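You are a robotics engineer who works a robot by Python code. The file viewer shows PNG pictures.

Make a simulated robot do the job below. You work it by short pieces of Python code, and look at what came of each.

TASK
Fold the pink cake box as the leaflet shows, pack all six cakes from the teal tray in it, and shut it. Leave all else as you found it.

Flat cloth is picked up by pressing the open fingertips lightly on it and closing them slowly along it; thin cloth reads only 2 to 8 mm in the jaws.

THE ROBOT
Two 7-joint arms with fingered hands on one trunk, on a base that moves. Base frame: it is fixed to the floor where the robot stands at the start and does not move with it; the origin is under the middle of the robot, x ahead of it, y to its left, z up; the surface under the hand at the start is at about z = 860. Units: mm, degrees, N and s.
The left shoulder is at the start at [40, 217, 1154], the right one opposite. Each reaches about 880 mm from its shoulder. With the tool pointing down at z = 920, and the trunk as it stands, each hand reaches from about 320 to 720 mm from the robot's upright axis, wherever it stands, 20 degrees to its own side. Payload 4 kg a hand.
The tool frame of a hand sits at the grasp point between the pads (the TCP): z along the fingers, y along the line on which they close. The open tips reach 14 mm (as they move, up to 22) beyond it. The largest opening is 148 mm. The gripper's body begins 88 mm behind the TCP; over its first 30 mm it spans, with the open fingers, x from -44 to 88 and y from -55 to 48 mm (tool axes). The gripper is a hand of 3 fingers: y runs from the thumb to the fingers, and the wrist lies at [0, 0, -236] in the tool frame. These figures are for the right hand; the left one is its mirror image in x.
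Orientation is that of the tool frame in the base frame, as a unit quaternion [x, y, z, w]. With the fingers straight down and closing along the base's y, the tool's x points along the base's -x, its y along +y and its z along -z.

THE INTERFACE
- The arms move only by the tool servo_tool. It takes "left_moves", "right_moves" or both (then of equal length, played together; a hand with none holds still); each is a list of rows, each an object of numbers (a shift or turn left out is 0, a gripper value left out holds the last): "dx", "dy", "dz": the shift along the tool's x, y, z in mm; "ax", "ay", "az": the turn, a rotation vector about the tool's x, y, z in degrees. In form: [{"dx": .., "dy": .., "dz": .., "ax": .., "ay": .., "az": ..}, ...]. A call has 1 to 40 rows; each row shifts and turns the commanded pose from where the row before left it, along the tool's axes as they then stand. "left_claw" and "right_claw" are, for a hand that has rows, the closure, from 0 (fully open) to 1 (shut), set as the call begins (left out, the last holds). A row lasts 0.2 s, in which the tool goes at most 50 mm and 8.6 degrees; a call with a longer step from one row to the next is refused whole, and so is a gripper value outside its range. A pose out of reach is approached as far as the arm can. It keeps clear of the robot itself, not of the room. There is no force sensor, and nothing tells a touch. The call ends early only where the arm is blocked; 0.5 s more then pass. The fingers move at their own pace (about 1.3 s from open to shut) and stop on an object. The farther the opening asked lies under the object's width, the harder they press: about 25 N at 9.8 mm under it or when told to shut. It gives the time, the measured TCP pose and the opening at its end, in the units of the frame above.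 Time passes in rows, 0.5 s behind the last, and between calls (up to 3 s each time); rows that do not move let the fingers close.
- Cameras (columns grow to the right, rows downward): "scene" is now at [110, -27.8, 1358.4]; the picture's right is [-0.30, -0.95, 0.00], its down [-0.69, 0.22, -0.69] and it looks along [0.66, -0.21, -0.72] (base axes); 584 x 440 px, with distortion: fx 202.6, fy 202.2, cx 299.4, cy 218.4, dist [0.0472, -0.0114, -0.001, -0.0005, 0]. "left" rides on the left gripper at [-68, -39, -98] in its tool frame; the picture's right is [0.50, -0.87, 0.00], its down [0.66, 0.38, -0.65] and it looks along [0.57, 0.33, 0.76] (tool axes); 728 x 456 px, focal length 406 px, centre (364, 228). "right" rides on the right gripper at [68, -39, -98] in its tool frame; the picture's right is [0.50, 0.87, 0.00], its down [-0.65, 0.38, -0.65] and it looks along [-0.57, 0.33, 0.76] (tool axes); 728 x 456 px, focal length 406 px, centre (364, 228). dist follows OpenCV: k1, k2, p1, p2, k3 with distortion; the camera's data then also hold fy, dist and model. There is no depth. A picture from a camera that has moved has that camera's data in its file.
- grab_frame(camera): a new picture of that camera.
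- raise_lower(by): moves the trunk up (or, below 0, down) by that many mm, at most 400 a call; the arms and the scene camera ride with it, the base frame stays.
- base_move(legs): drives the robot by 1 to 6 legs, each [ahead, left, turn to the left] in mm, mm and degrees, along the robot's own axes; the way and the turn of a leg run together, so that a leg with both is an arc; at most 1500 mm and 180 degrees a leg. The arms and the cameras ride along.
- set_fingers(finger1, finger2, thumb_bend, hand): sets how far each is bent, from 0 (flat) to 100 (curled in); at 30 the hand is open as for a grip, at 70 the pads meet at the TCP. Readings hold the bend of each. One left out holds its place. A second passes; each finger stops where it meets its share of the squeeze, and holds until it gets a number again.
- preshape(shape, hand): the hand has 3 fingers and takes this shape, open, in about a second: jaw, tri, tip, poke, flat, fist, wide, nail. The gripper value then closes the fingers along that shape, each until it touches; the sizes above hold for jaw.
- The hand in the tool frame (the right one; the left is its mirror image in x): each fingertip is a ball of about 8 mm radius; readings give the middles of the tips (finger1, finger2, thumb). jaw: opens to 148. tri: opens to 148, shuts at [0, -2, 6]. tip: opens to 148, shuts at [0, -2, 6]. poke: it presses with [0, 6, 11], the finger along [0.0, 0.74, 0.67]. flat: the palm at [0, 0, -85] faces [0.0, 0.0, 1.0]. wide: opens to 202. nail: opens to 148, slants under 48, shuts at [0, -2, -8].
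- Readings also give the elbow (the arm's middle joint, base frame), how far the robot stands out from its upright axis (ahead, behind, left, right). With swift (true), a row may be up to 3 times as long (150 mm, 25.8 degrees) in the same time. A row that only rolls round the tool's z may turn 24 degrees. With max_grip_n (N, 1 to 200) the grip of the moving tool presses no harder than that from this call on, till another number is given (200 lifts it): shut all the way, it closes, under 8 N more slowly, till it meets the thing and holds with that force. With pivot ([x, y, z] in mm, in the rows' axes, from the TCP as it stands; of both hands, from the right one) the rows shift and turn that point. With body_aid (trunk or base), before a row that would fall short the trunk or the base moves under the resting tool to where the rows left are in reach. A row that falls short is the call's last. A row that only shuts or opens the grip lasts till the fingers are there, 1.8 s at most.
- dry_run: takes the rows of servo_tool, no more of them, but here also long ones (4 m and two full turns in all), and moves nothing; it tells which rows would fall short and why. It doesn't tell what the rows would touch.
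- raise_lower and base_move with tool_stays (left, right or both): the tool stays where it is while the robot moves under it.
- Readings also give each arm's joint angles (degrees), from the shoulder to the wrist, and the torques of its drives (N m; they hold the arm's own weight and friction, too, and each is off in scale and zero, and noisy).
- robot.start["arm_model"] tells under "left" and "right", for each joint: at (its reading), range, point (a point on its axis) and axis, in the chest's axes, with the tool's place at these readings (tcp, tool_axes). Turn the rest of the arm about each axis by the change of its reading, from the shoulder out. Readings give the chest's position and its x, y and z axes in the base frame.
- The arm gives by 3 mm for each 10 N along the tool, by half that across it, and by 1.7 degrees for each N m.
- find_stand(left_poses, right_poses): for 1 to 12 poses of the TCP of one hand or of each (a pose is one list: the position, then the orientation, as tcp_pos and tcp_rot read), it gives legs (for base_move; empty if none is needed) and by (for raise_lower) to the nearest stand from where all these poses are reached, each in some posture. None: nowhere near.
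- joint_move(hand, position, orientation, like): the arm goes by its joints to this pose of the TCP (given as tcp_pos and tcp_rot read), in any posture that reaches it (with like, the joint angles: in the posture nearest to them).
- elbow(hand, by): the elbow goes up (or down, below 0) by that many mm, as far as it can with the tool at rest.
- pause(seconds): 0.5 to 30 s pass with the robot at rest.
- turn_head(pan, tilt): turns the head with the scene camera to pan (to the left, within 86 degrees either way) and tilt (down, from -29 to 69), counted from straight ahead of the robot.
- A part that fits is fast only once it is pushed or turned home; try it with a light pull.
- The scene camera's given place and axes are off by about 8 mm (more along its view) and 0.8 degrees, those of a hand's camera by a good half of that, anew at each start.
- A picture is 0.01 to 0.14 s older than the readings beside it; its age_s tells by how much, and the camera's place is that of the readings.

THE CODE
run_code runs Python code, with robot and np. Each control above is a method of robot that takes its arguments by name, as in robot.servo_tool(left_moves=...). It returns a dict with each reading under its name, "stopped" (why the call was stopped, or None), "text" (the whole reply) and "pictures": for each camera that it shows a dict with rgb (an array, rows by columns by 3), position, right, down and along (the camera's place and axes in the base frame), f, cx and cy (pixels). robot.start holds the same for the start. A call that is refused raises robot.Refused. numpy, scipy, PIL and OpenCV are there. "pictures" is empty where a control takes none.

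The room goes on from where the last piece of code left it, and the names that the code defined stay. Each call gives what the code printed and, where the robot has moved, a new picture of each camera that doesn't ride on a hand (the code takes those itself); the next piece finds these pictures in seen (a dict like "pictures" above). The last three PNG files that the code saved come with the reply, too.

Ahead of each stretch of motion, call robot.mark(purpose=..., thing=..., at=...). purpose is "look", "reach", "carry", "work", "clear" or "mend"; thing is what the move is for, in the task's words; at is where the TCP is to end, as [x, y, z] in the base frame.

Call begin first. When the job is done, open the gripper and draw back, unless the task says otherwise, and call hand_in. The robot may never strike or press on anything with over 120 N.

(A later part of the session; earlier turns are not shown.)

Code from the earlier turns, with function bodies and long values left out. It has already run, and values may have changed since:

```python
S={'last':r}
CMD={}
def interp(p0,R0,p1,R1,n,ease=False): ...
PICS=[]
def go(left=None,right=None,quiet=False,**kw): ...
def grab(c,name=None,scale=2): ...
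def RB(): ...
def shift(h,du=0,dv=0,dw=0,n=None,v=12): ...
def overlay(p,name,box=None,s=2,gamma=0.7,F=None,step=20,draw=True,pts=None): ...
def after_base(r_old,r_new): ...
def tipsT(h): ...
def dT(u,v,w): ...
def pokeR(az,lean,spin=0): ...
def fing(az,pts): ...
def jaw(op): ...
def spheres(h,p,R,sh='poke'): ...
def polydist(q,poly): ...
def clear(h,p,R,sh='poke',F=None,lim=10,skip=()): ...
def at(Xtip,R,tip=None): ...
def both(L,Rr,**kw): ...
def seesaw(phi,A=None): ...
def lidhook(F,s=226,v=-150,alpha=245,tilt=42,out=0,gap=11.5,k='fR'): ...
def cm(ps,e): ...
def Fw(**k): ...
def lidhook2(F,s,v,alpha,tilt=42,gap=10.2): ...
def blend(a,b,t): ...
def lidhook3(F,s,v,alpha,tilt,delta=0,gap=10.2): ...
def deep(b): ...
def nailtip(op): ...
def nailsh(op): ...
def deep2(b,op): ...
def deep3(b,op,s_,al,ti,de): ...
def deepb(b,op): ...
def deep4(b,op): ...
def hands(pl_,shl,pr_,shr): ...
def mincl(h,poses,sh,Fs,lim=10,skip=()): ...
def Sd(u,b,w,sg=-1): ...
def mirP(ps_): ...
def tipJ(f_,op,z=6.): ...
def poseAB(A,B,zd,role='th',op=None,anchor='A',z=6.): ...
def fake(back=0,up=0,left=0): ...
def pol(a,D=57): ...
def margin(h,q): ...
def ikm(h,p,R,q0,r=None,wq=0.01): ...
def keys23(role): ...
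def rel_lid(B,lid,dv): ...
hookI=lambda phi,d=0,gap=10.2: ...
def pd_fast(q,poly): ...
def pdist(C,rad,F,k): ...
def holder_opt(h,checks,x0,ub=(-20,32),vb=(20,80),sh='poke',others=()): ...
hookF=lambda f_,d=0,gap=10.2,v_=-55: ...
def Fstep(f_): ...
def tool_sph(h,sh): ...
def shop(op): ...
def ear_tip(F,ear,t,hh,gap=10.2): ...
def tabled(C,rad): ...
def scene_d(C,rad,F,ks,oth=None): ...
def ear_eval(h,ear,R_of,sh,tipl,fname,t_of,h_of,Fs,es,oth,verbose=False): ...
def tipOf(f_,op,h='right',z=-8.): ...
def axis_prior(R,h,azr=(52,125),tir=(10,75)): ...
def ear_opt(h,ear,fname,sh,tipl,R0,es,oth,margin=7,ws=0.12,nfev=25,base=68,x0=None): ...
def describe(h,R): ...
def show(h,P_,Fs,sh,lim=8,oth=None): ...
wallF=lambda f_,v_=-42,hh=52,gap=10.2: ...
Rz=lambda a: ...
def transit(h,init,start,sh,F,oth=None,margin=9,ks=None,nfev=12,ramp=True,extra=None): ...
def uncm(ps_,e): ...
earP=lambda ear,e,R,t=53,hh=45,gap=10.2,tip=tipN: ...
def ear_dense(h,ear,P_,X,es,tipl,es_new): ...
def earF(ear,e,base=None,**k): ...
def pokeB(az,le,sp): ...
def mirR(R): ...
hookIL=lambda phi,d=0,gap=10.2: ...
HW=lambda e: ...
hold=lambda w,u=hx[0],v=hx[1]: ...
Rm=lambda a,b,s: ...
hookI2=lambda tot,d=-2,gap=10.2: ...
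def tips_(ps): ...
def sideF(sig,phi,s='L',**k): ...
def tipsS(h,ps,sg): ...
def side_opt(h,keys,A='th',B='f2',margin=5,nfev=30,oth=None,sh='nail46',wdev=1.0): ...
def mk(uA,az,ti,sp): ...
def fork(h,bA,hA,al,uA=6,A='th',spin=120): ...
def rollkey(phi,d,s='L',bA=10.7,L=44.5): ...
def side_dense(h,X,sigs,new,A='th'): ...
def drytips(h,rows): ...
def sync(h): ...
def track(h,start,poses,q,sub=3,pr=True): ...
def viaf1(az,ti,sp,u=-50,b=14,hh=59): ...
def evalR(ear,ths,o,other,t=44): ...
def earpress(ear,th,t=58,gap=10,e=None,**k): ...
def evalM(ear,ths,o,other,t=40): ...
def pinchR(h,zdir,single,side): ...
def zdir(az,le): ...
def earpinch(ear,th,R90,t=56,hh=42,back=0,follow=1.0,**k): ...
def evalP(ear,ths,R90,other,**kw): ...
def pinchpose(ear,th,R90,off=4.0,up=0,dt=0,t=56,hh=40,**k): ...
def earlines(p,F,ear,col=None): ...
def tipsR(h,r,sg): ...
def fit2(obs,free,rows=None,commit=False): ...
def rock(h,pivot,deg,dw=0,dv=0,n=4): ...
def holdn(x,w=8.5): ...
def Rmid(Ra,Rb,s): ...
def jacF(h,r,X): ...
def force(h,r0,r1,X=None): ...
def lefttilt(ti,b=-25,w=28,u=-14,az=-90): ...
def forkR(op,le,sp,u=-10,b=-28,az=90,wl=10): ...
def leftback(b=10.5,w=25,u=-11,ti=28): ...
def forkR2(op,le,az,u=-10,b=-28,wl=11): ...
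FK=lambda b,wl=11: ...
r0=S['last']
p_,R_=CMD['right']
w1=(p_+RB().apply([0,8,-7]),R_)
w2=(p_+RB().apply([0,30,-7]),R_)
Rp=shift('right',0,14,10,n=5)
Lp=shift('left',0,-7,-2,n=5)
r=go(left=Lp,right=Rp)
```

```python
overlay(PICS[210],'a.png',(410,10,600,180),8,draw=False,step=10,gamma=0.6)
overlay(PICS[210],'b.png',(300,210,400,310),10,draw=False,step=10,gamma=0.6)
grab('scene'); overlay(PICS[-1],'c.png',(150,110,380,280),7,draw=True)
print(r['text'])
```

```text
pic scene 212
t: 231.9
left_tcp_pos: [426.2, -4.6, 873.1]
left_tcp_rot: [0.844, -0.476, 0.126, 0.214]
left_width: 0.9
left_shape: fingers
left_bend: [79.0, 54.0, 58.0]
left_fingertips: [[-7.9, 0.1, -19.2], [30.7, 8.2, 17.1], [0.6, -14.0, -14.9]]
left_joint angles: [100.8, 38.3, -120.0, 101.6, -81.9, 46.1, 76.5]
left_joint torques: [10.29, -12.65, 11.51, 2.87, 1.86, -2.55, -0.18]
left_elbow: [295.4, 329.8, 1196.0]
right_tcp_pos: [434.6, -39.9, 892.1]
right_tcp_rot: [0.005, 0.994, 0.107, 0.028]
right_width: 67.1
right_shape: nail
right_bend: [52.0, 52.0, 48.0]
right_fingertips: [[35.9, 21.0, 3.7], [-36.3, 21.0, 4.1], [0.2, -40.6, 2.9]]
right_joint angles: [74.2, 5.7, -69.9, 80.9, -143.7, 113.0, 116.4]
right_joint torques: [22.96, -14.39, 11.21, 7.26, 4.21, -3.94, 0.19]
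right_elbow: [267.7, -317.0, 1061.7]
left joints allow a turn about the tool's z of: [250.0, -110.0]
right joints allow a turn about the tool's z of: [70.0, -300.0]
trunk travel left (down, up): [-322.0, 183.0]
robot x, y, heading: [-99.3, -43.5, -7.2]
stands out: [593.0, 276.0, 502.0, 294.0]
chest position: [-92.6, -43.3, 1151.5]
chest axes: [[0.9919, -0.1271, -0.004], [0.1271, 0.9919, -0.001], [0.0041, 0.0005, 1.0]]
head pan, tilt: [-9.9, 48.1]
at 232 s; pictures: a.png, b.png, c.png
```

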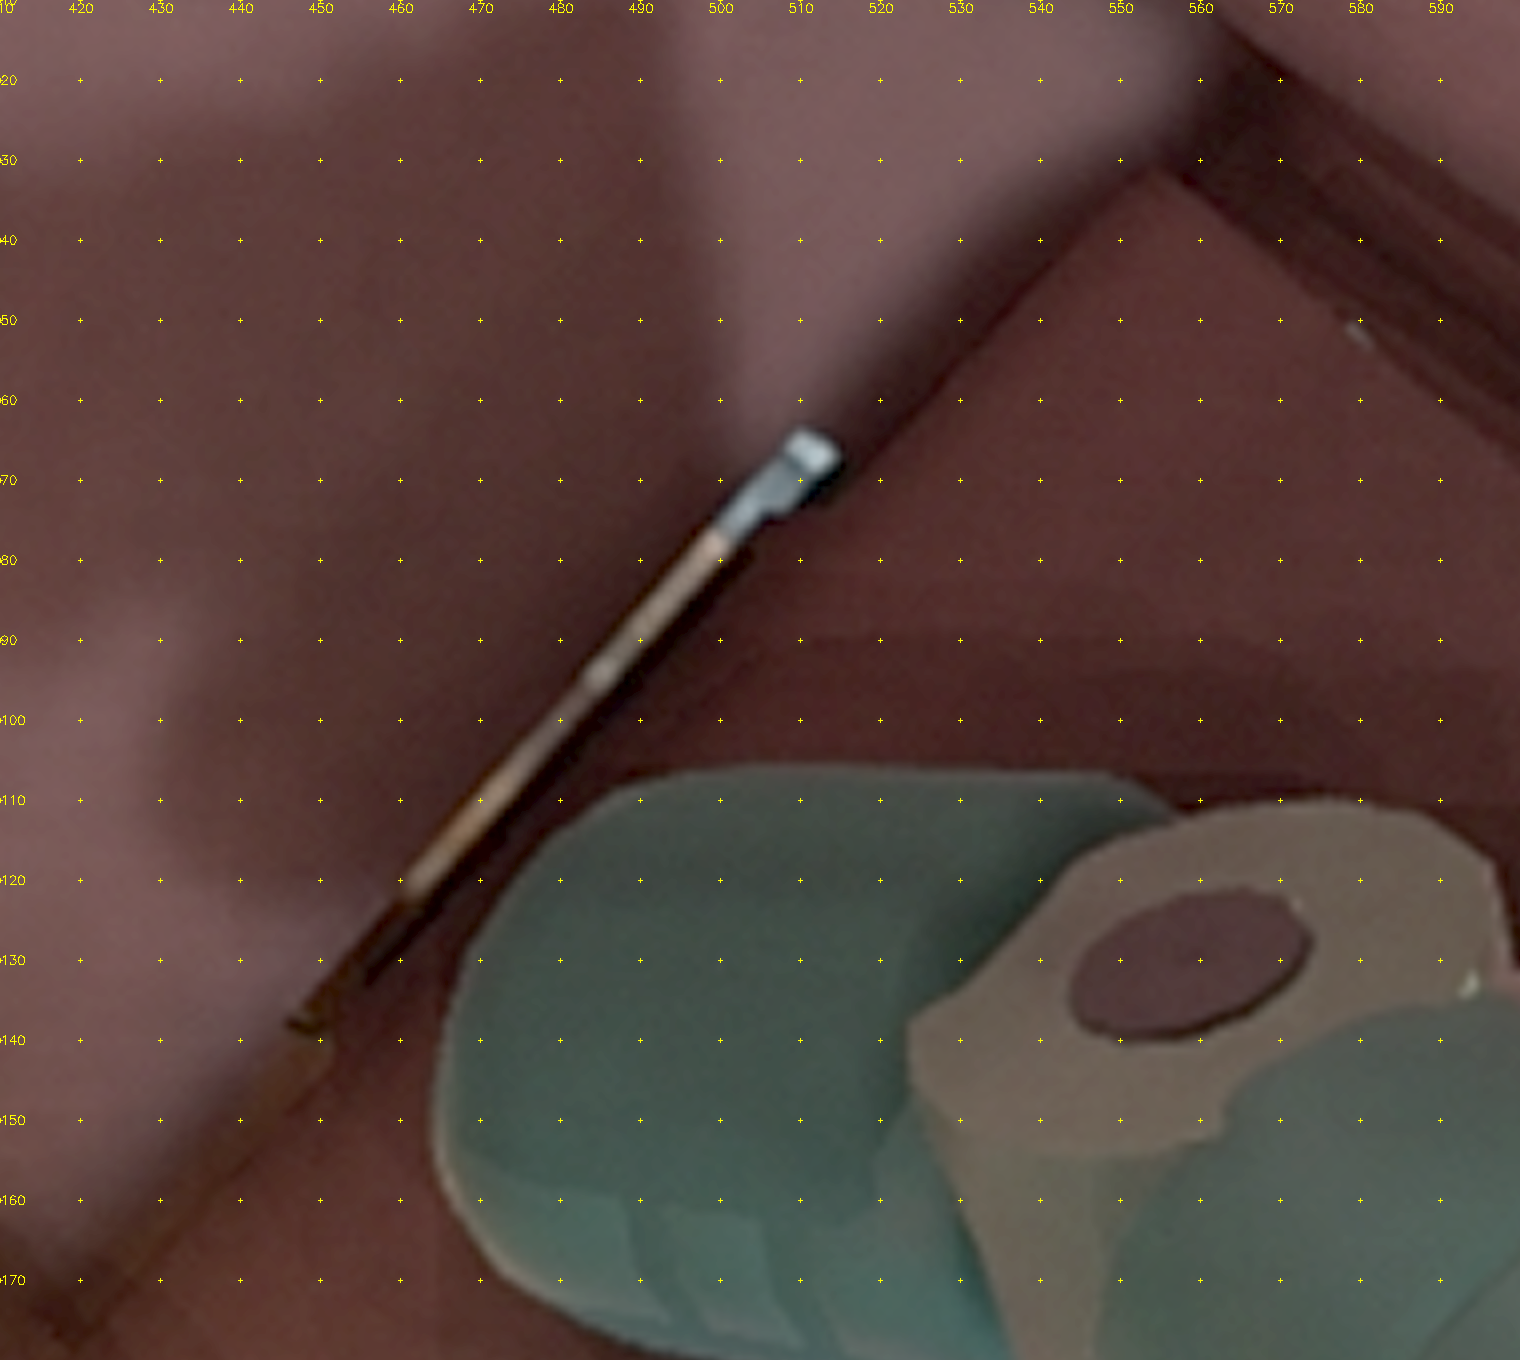

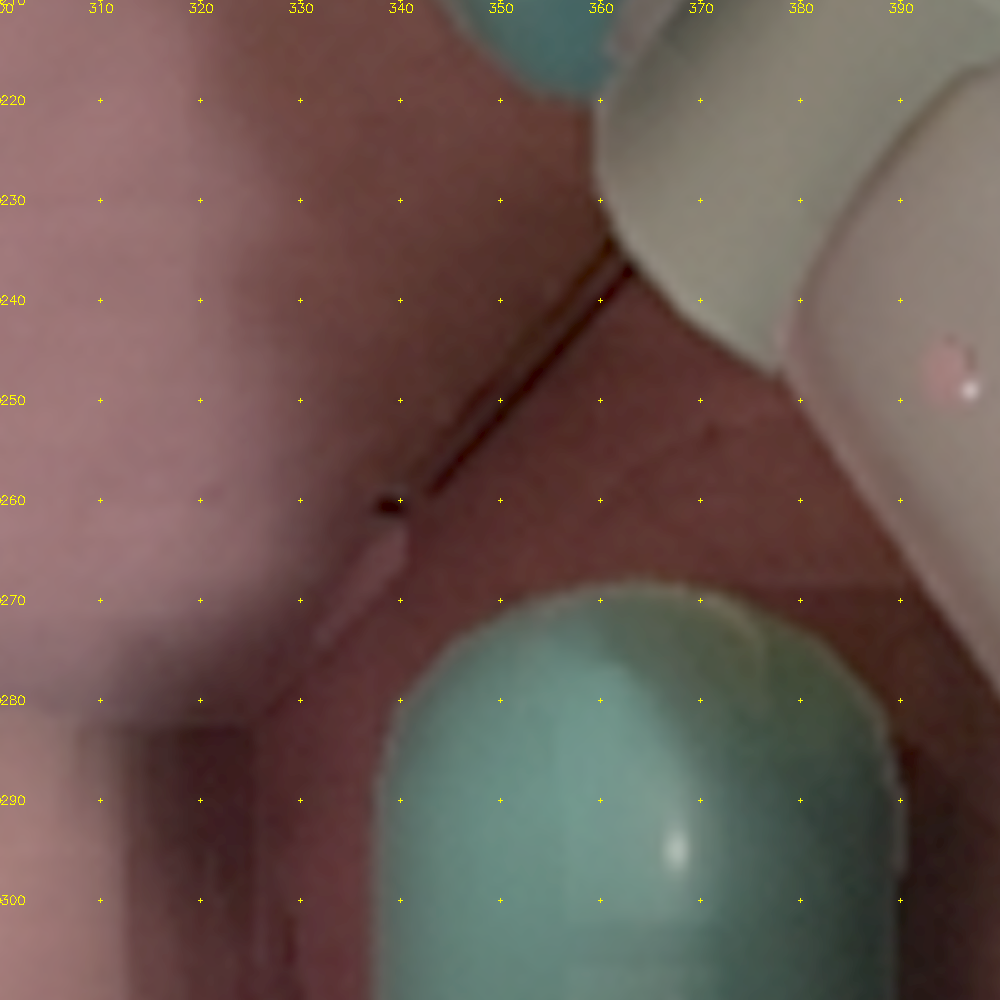

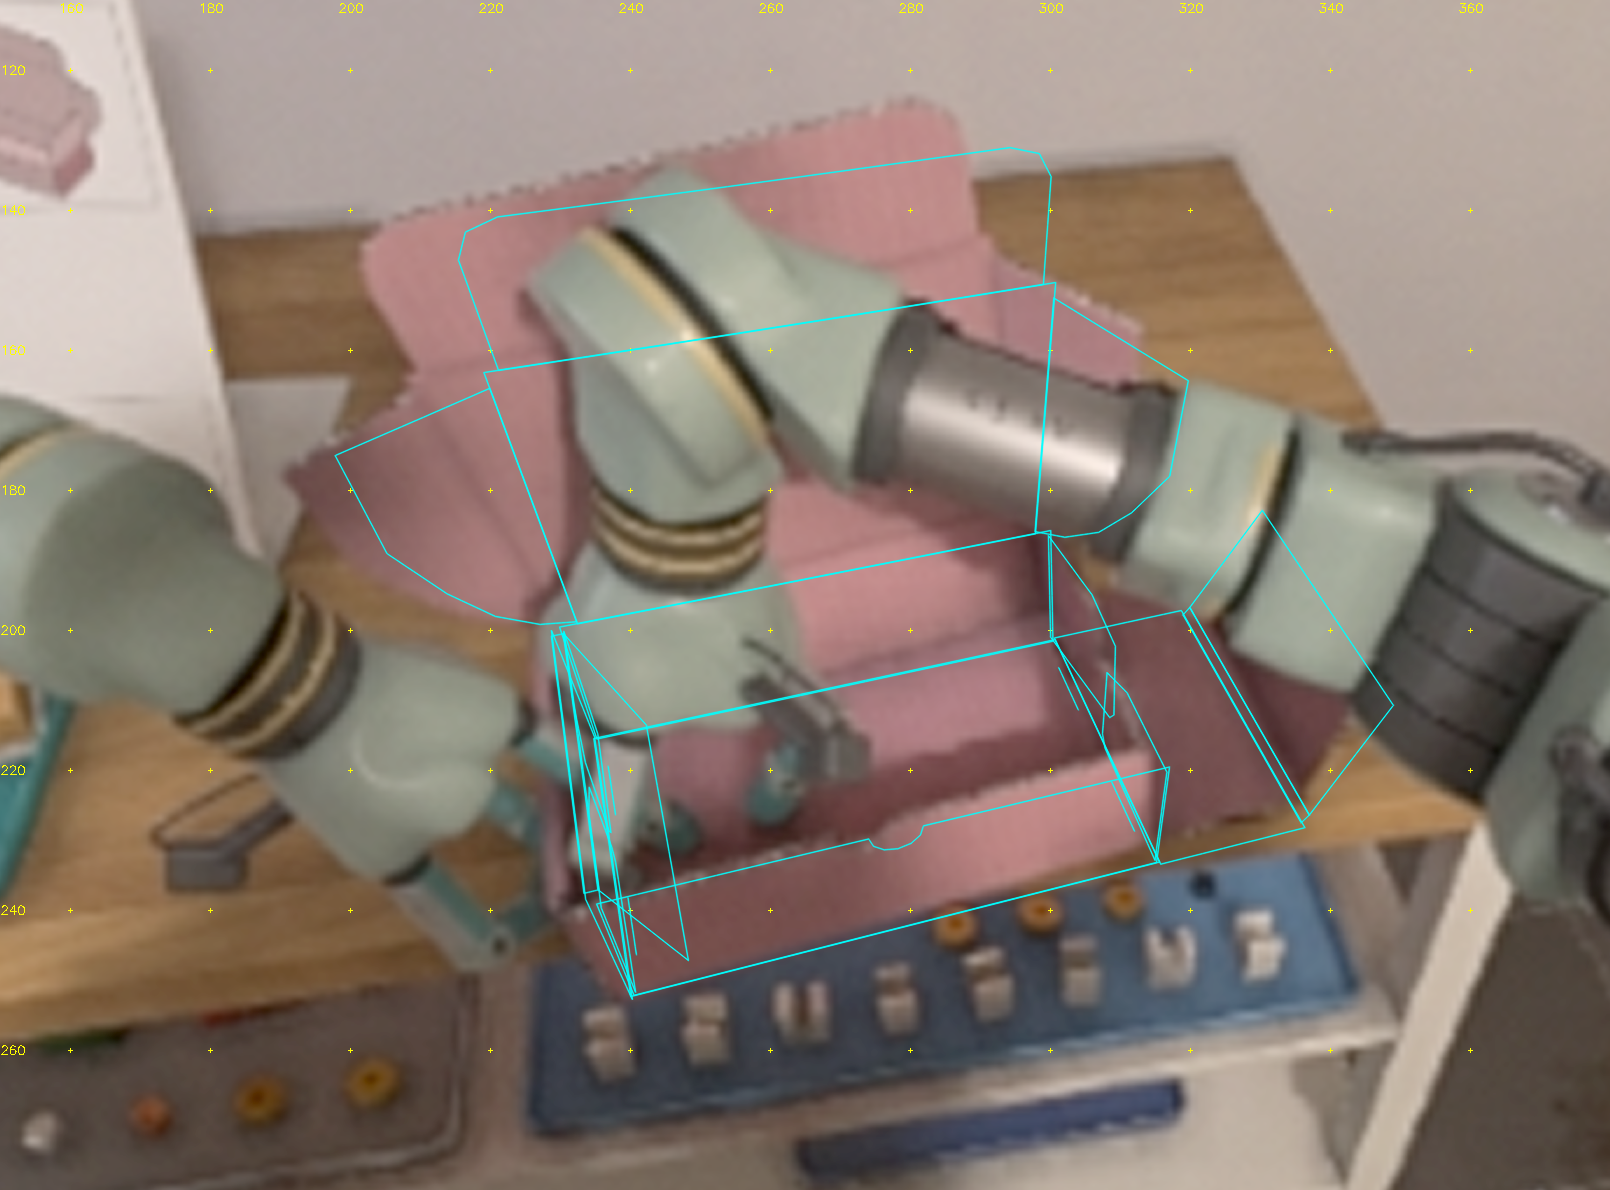

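```python
Rp=shift('right',0,0,-13,n=4); Lp=shift('left',0,0,6,n=4)
robot.mark(purpose='work',thing='pink cake box, left inner wall (press its tabs down into the slots)',at=Rp[-1][0].round().tolist())
r=go(left=Lp,right=Rp)
print(tipsR('right',r,1),r['right_fingertips']); print(tipsR('left',r,1),r['left_fingertips'])
force('right',r0,r); force('left',r0,r)
grab('right'); overlay(PICS[-1],'a.png',(300,0,620,300),5,draw=False,step=20,gamma=0.6)
grab('left'); overlay(PICS[-1],'b.png',None,2,draw=False,step=50,gamma=0.6)
grab('scene'); overlay(PICS[-1],'c.png',(150,110,380,280),7,draw=True)
```

```text
left [424.   -4.9 872.9] err [-0.6 11.9 -2.4] [0.  0.4 1. ] w 1.1 bend [79.0, 54.0, 57.0] q [101, 38, -120, 101, -82, 47, 77]
right [434.2 -41.3 890.3] err [  2.3 -12.8  10.7] [ 0.5  0.1 -0.6] w 64.6 bend [52.0, 52.0, 48.0] q [74, 6, -70, 81, -144, 112, 116]
[[-39.8, -9.8, 28.7], [32.0, -10.6, 32.6], [-4.8, -71.0, 17.3]] [[36.1, 21.6, 2.7], [-35.8, 22.0, 3.0], [0.7, -40.4, 2.1]]
[[-17.6, 18.5, 24.3], [-3.6, -28.3, 10.7], [-0.5, 18.3, 20.7]] [[-7.2, -0.2, -18.3], [29.9, 5.9, 15.7], [0.3, -15.6, -15.0]]
right pushes with (box frame) [  4.4  35.3 -22.2] res [-0.48  4.87  0.03  0.21  0.58 -0.5   0.17]
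left pushes with (box frame) [ -3.  -25.6   5.7] res [-0.32 -1.69  0.1  -1.82  0.35  0.2  -0.1 ]
pic right 213
pic left 214
pic scene 215
at 233 s; pictures: scene, a.png, b.png, c.png
```

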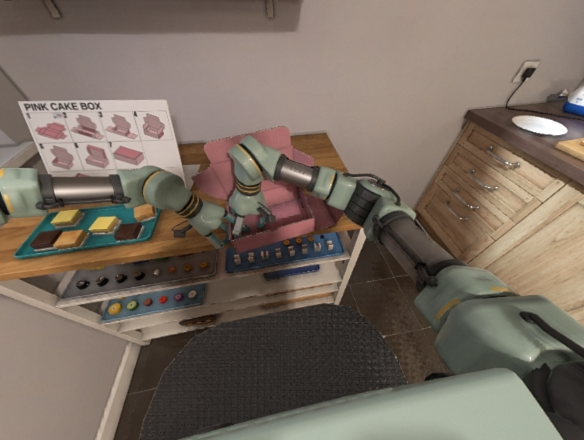

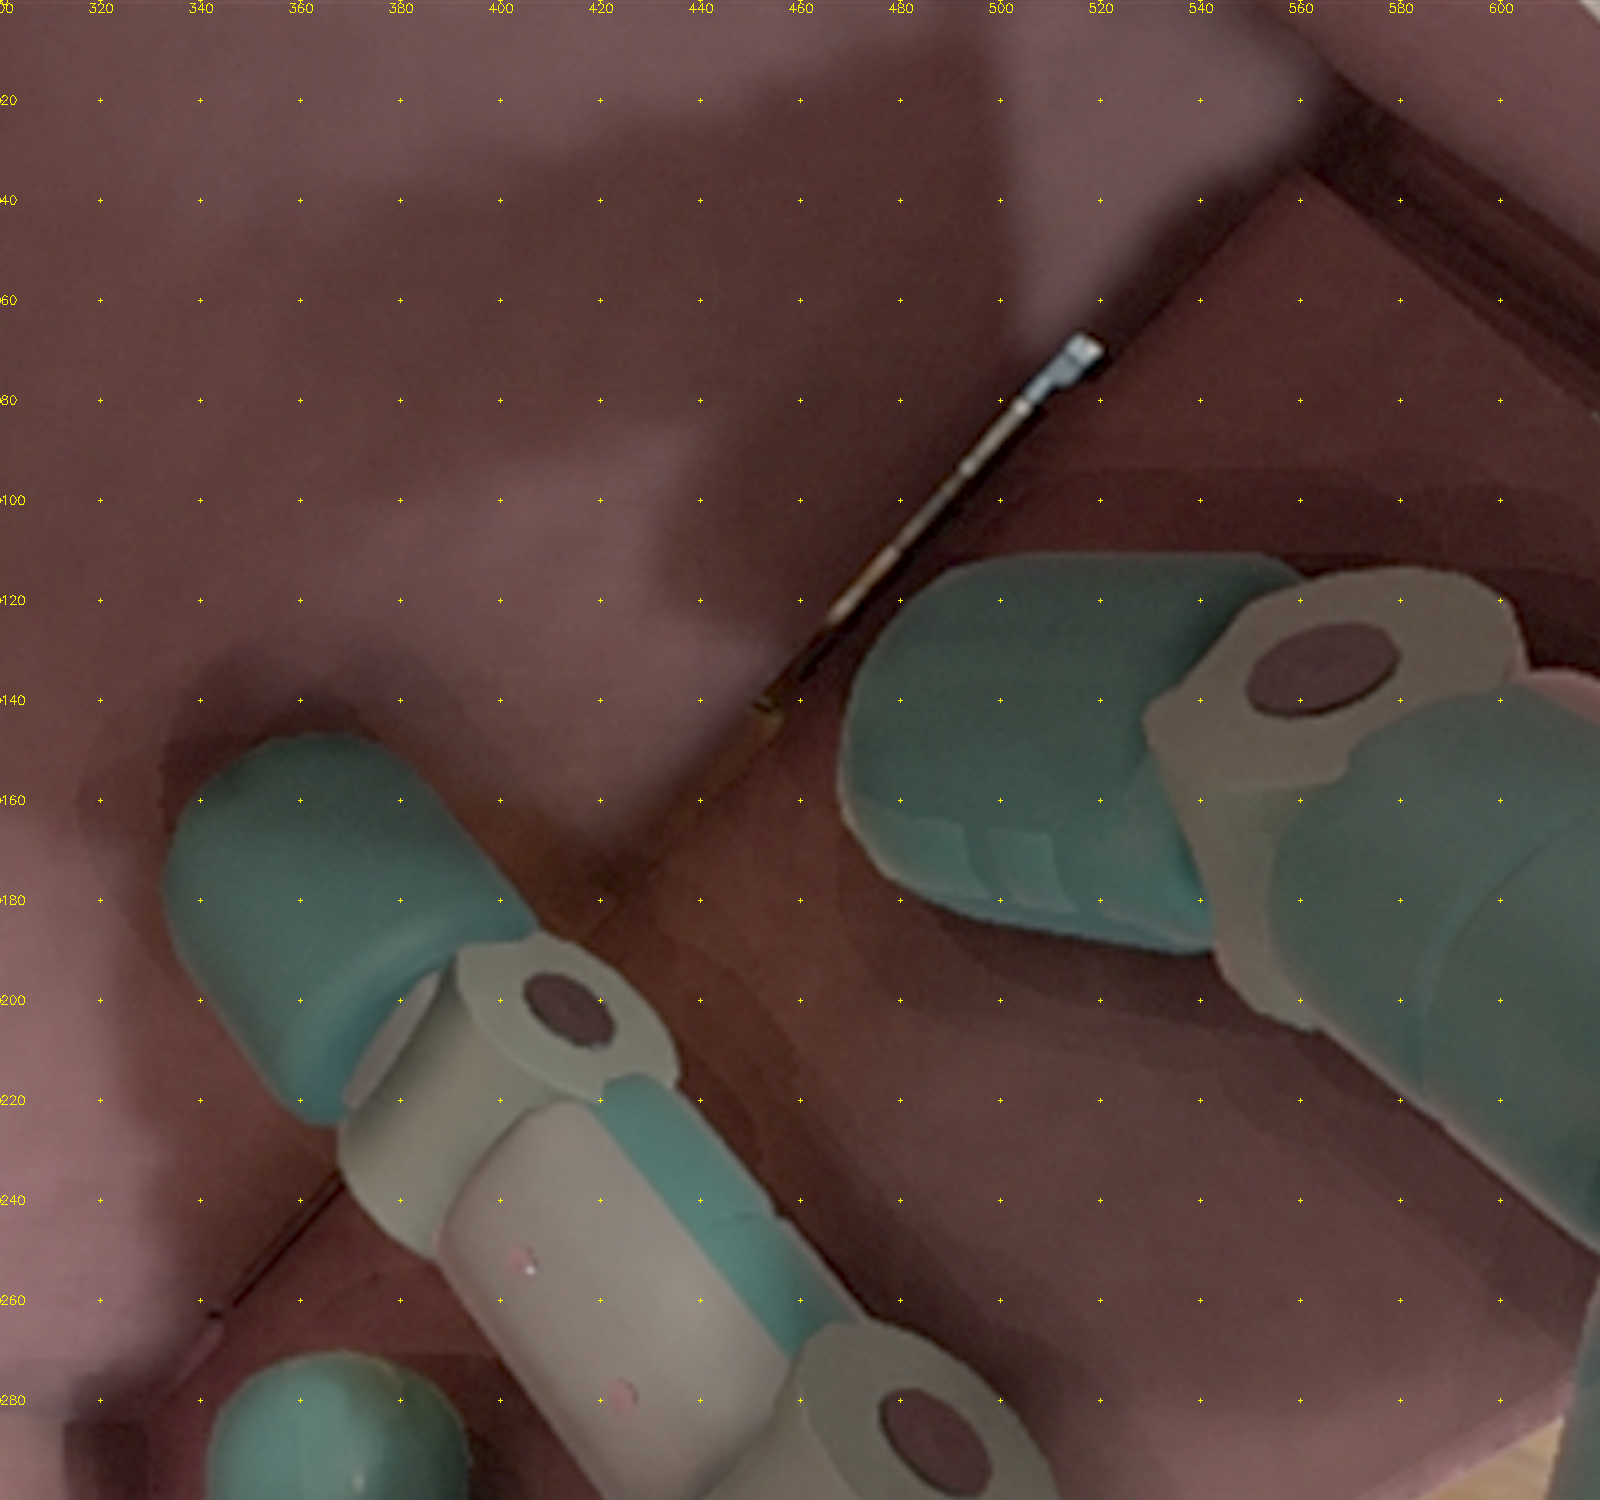

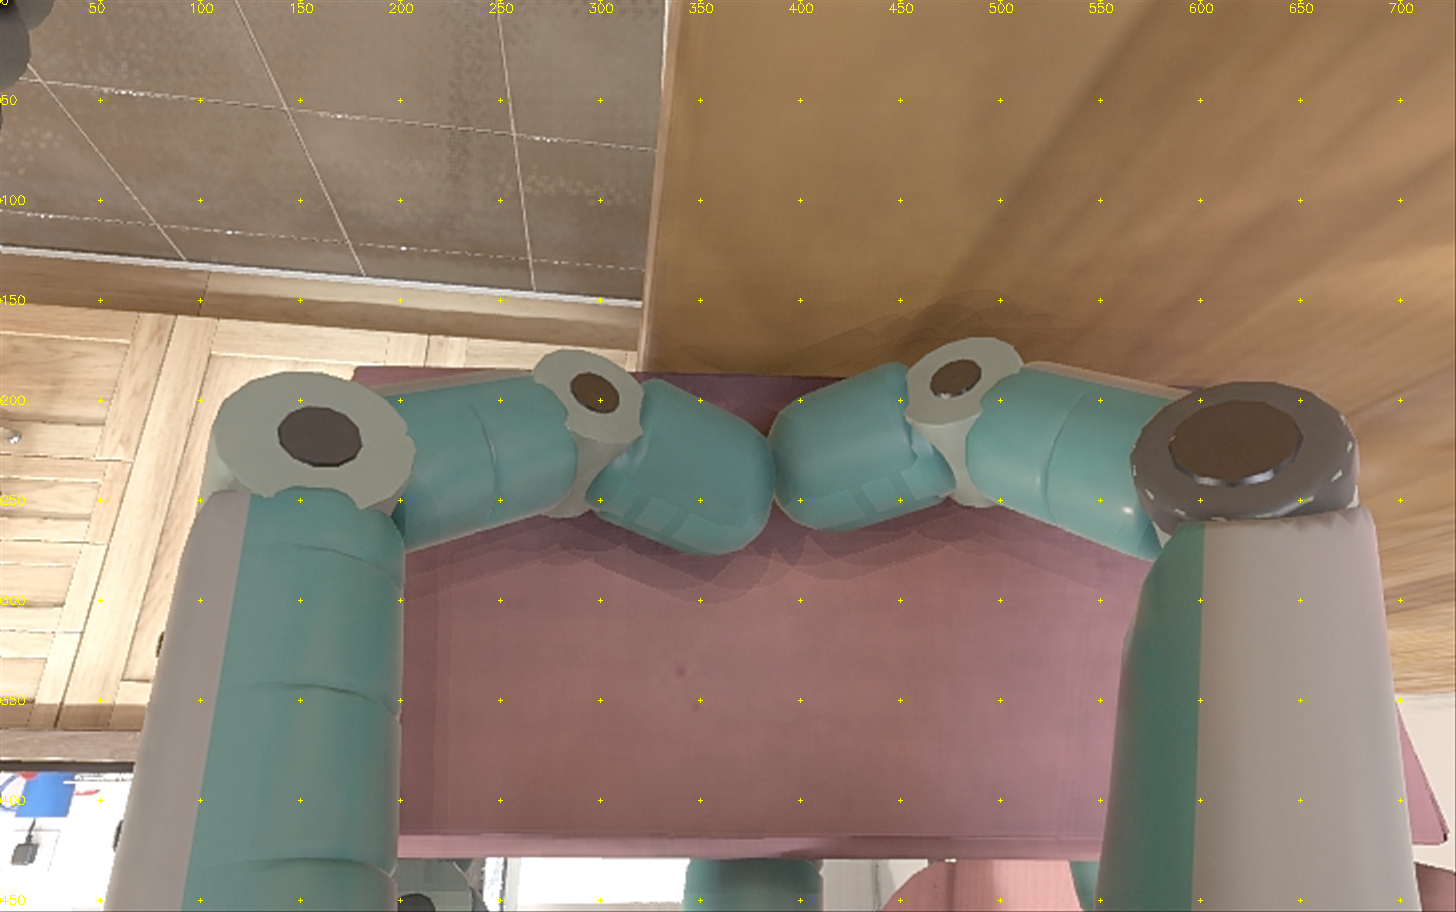

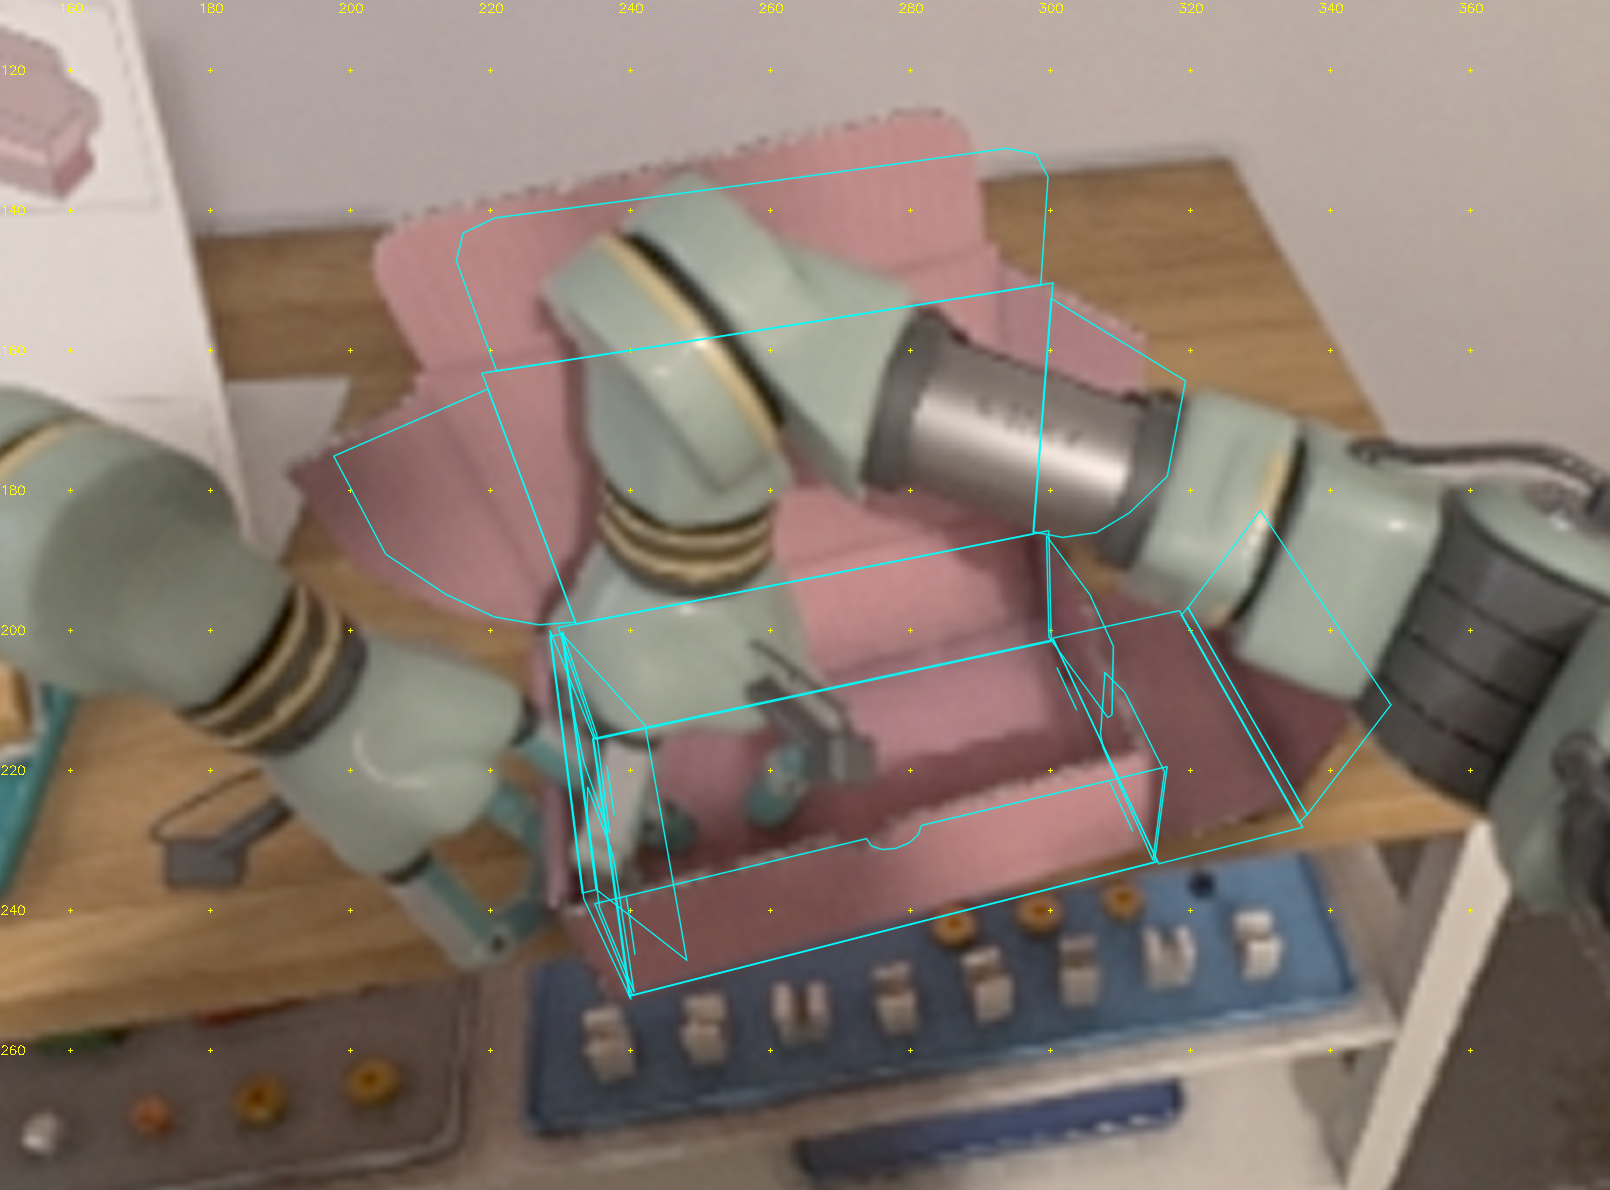

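```python
Rp=shift('right',0,0,-8,n=3)
robot.mark(purpose='work',thing='pink cake box, left inner wall (press its tabs down into the slots)',at=Rp[-1][0].round().tolist())
r=go(right=Rp)
print(tipsR('right',r,1),r['right_fingertips']); print(tipsR('left',r,1),r['left_fingertips'])
force('right',r0,r); force('left',r0,r)
grab('right'); overlay(PICS[-1],'a.png',(300,0,620,300),5,draw=False,step=20,gamma=0.6)
grab('left'); overlay(PICS[-1],'b.png',None,2,draw=False,step=50,gamma=0.6)
```

```text
left [423.8  -5.4 872.9] err [-0.8 11.4 -2.4] [0.9 0.6 1. ] w 1.4 bend [79.0, 54.0, 57.0] q [102, 37, -121, 101, -82, 48, 77]
right [435.6 -41.8 887.5] err [  3.7 -13.3  15.9] [ 0.9 -0.1 -0.8] w 65.2 bend [53.0, 52.0, 48.0] q [73, 6, -69, 81, -144, 112, 116]
[[-38.3, -12.2, 24.7], [33.5, -12.2, 28.9], [-1.8, -70.5, 14.3]] [[36.1, 19.4, 3.4], [-35.8, 20.8, 3.9], [-0.9, -39.5, 2.3]]
[[-16.4, 18.1, 25.2], [-4.8, -28.4, 10.5], [-0.8, 17.9, 20.3]] [[-6.5, -1.4, -19.0], [29.2, 6.6, 15.2], [-0.1, -15.8, -14.6]]
right pushes with (box frame) [  4.7  35.1 -32.5] res [ 0.53  4.31 -0.58  0.33  0.53 -0.47  0.02]
left pushes with (box frame) [ -3.6 -25.6   6.7] res [-0.47 -0.92  0.05 -1.49  0.33  0.12 -0.25]
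pic right 216
pic left 217
at 235 s; pictures: scene, a.png, b.png
```

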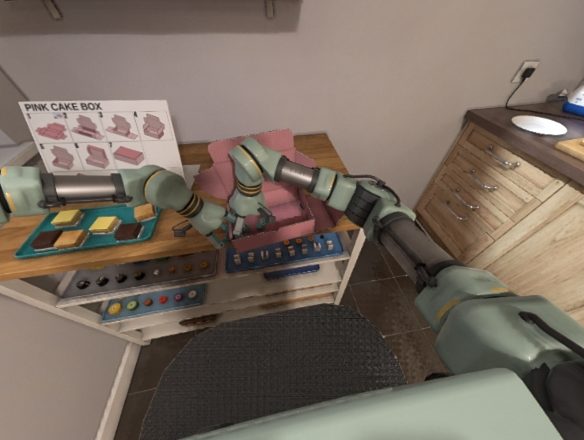

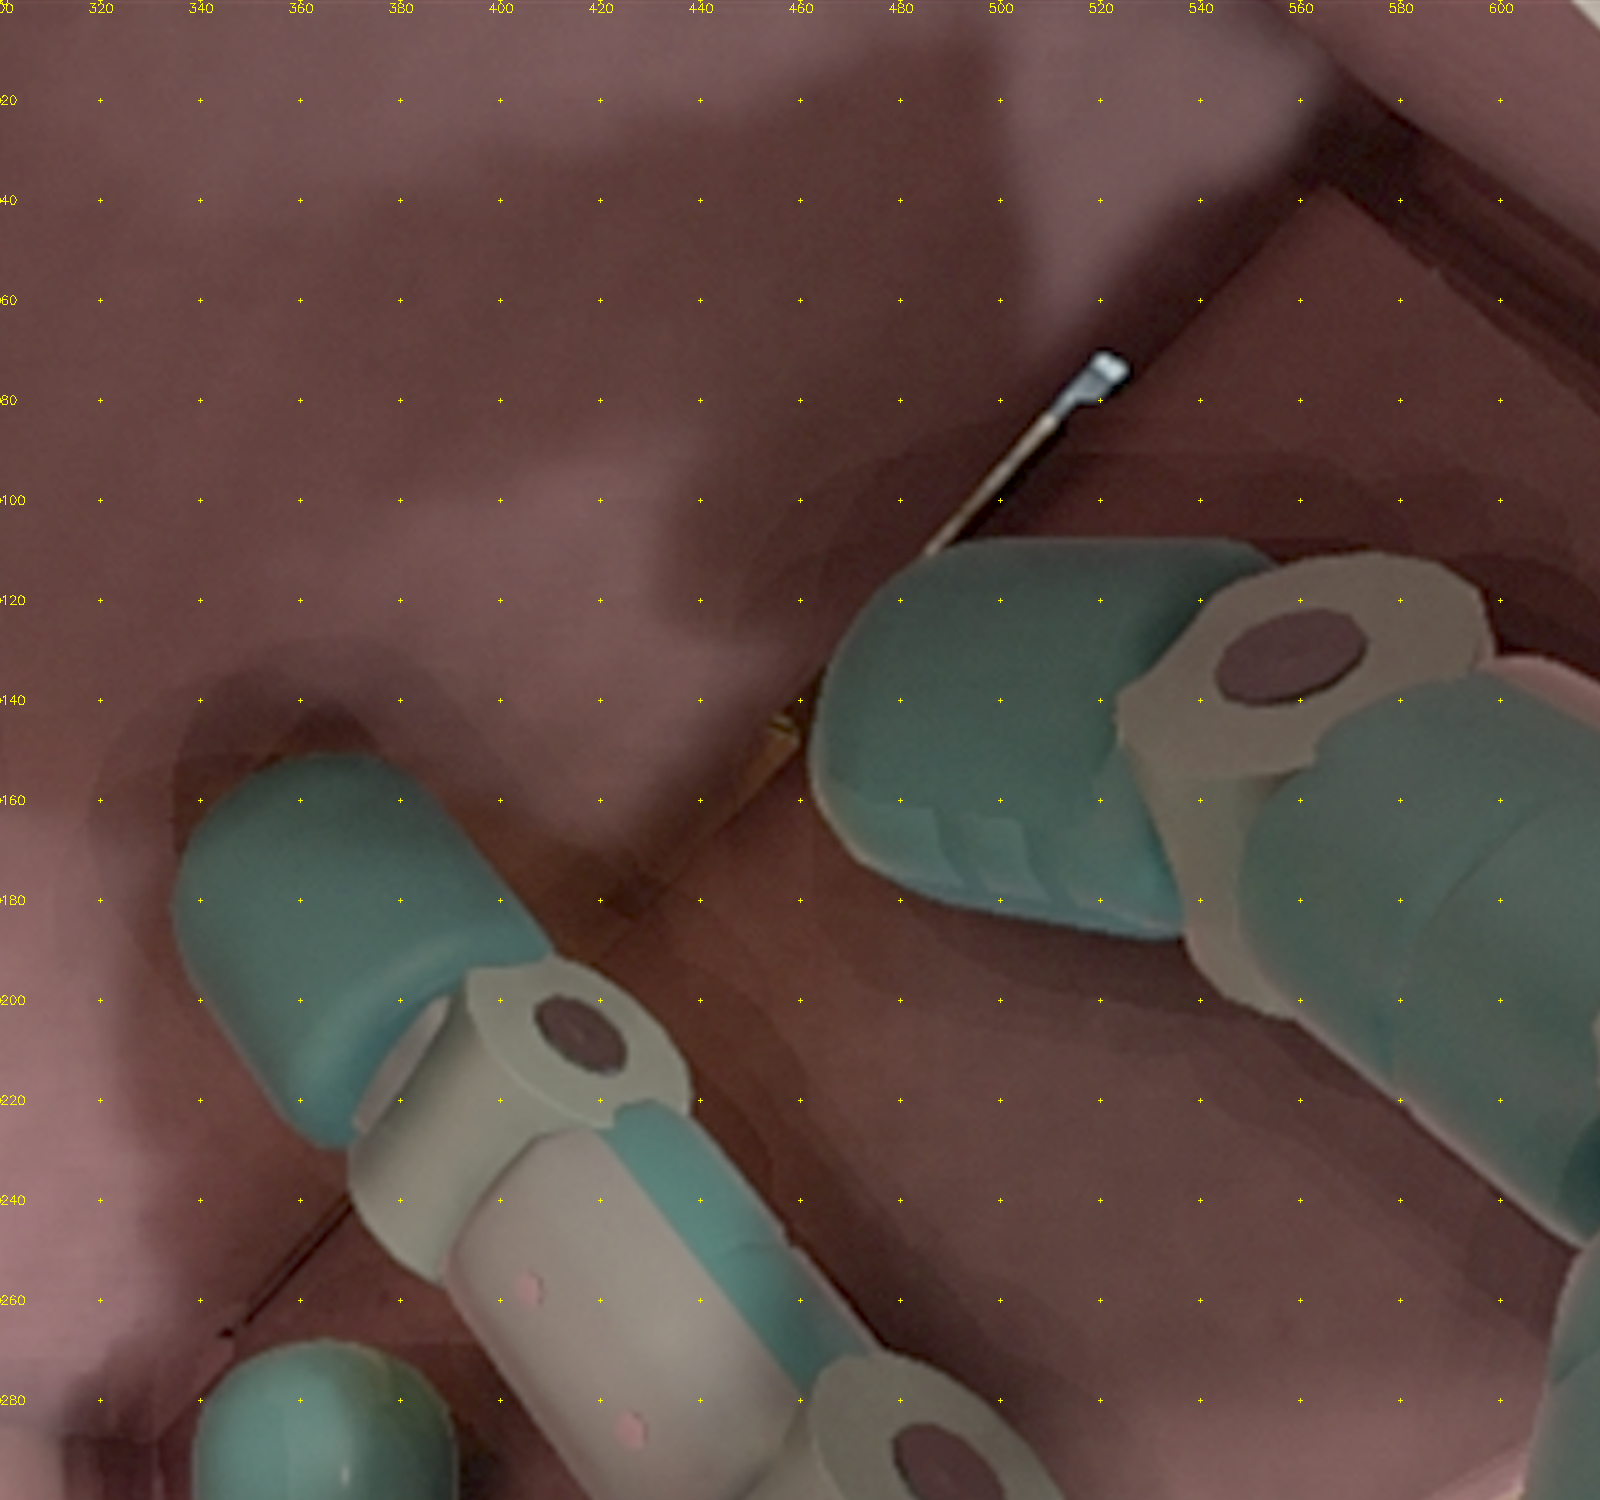

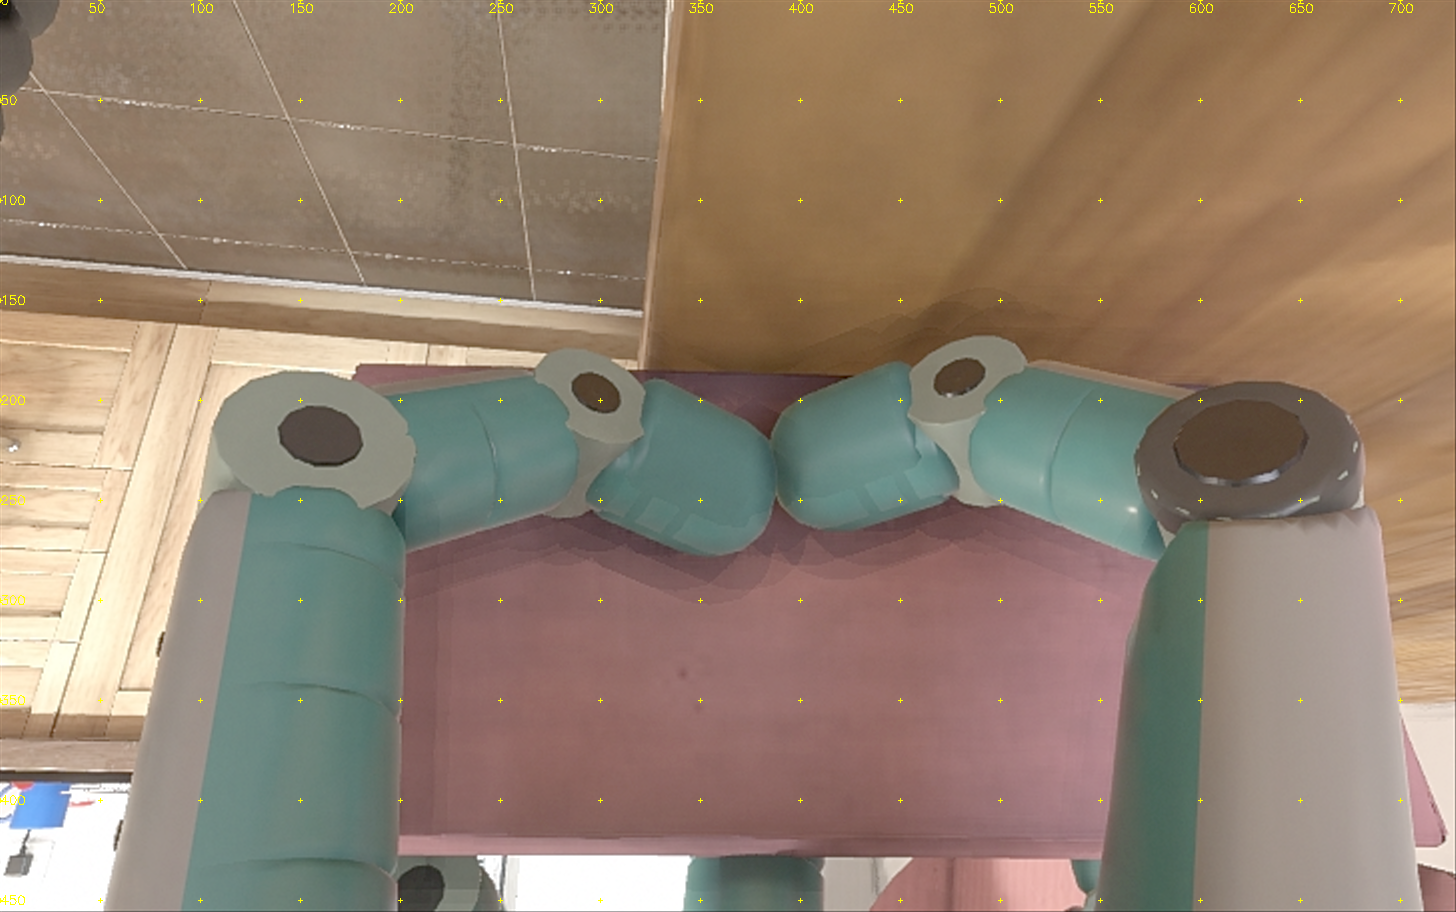

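```python
Rp=shift('right',0,-23,12,n=5); Lp=shift('left',0,7,-2,n=5)
robot.mark(purpose='clear',thing='pink cake box, left inner wall (check that the tabs hold)',at=Rp[-1][0].round().tolist())
r=go(left=Lp,right=Rp)
print(tipsR('right',r,1),r['right_fingertips']); print(tipsR('left',r,1),r['left_fingertips'])
force('right',r0,r); force('left',r0,r)
grab('right'); overlay(PICS[-1],'a.png',(300,0,620,300),5,draw=False,step=20,gamma=0.6)
grab('left'); overlay(PICS[-1],'b.png',None,2,draw=False,step=50,gamma=0.6)
grab('scene'); overlay(PICS[-1],'c.png',(150,110,380,280),7,draw=True)
```

```text
left [424.8  -7.8 873.5] err [0.3 2.  0.2] [ 1.2 -0.   0.3] w 1.3 bend [79.0, 54.0, 57.0] q [102, 37, -121, 102, -83, 47, 78]
right [432.5 -50.9 889. ] err [0.4 0.6 5.4] [-0.3  0.  -0.4] w 67.6 bend [50.0, 51.0, 47.0] q [74, 8, -70, 82, -143, 112, 116]
[[-41.0, -11.9, 28.0], [28.4, -14.9, 32.2], [-6.5, -83.4, 15.3]] [[35.5, 29.2, 3.5], [-34.0, 27.3, 2.8], [0.9, -43.3, 2.7]]
[[-16.4, 14.6, 25.3], [-3.1, -32.3, 9.4], [-0.7, 14.8, 20.7]] [[-6.4, -0.1, -18.1], [30.2, 5.9, 17.3], [-0.5, -14.8, -14.0]]
right pushes with (box frame) [-0.8  1.1 -7.4] res [-0.35  0.38  0.17  0.05  0.03 -0.02 -0.14]
left pushes with (box frame) [-1.4 -5.9  2.7] res [ 0.61 -0.05 -0.66 -0.51  0.26 -0.08 -0.04]
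pic right 218
pic left 219
pic scene 220
at 236 s; pictures: scene, a.png, b.png, c.png
```

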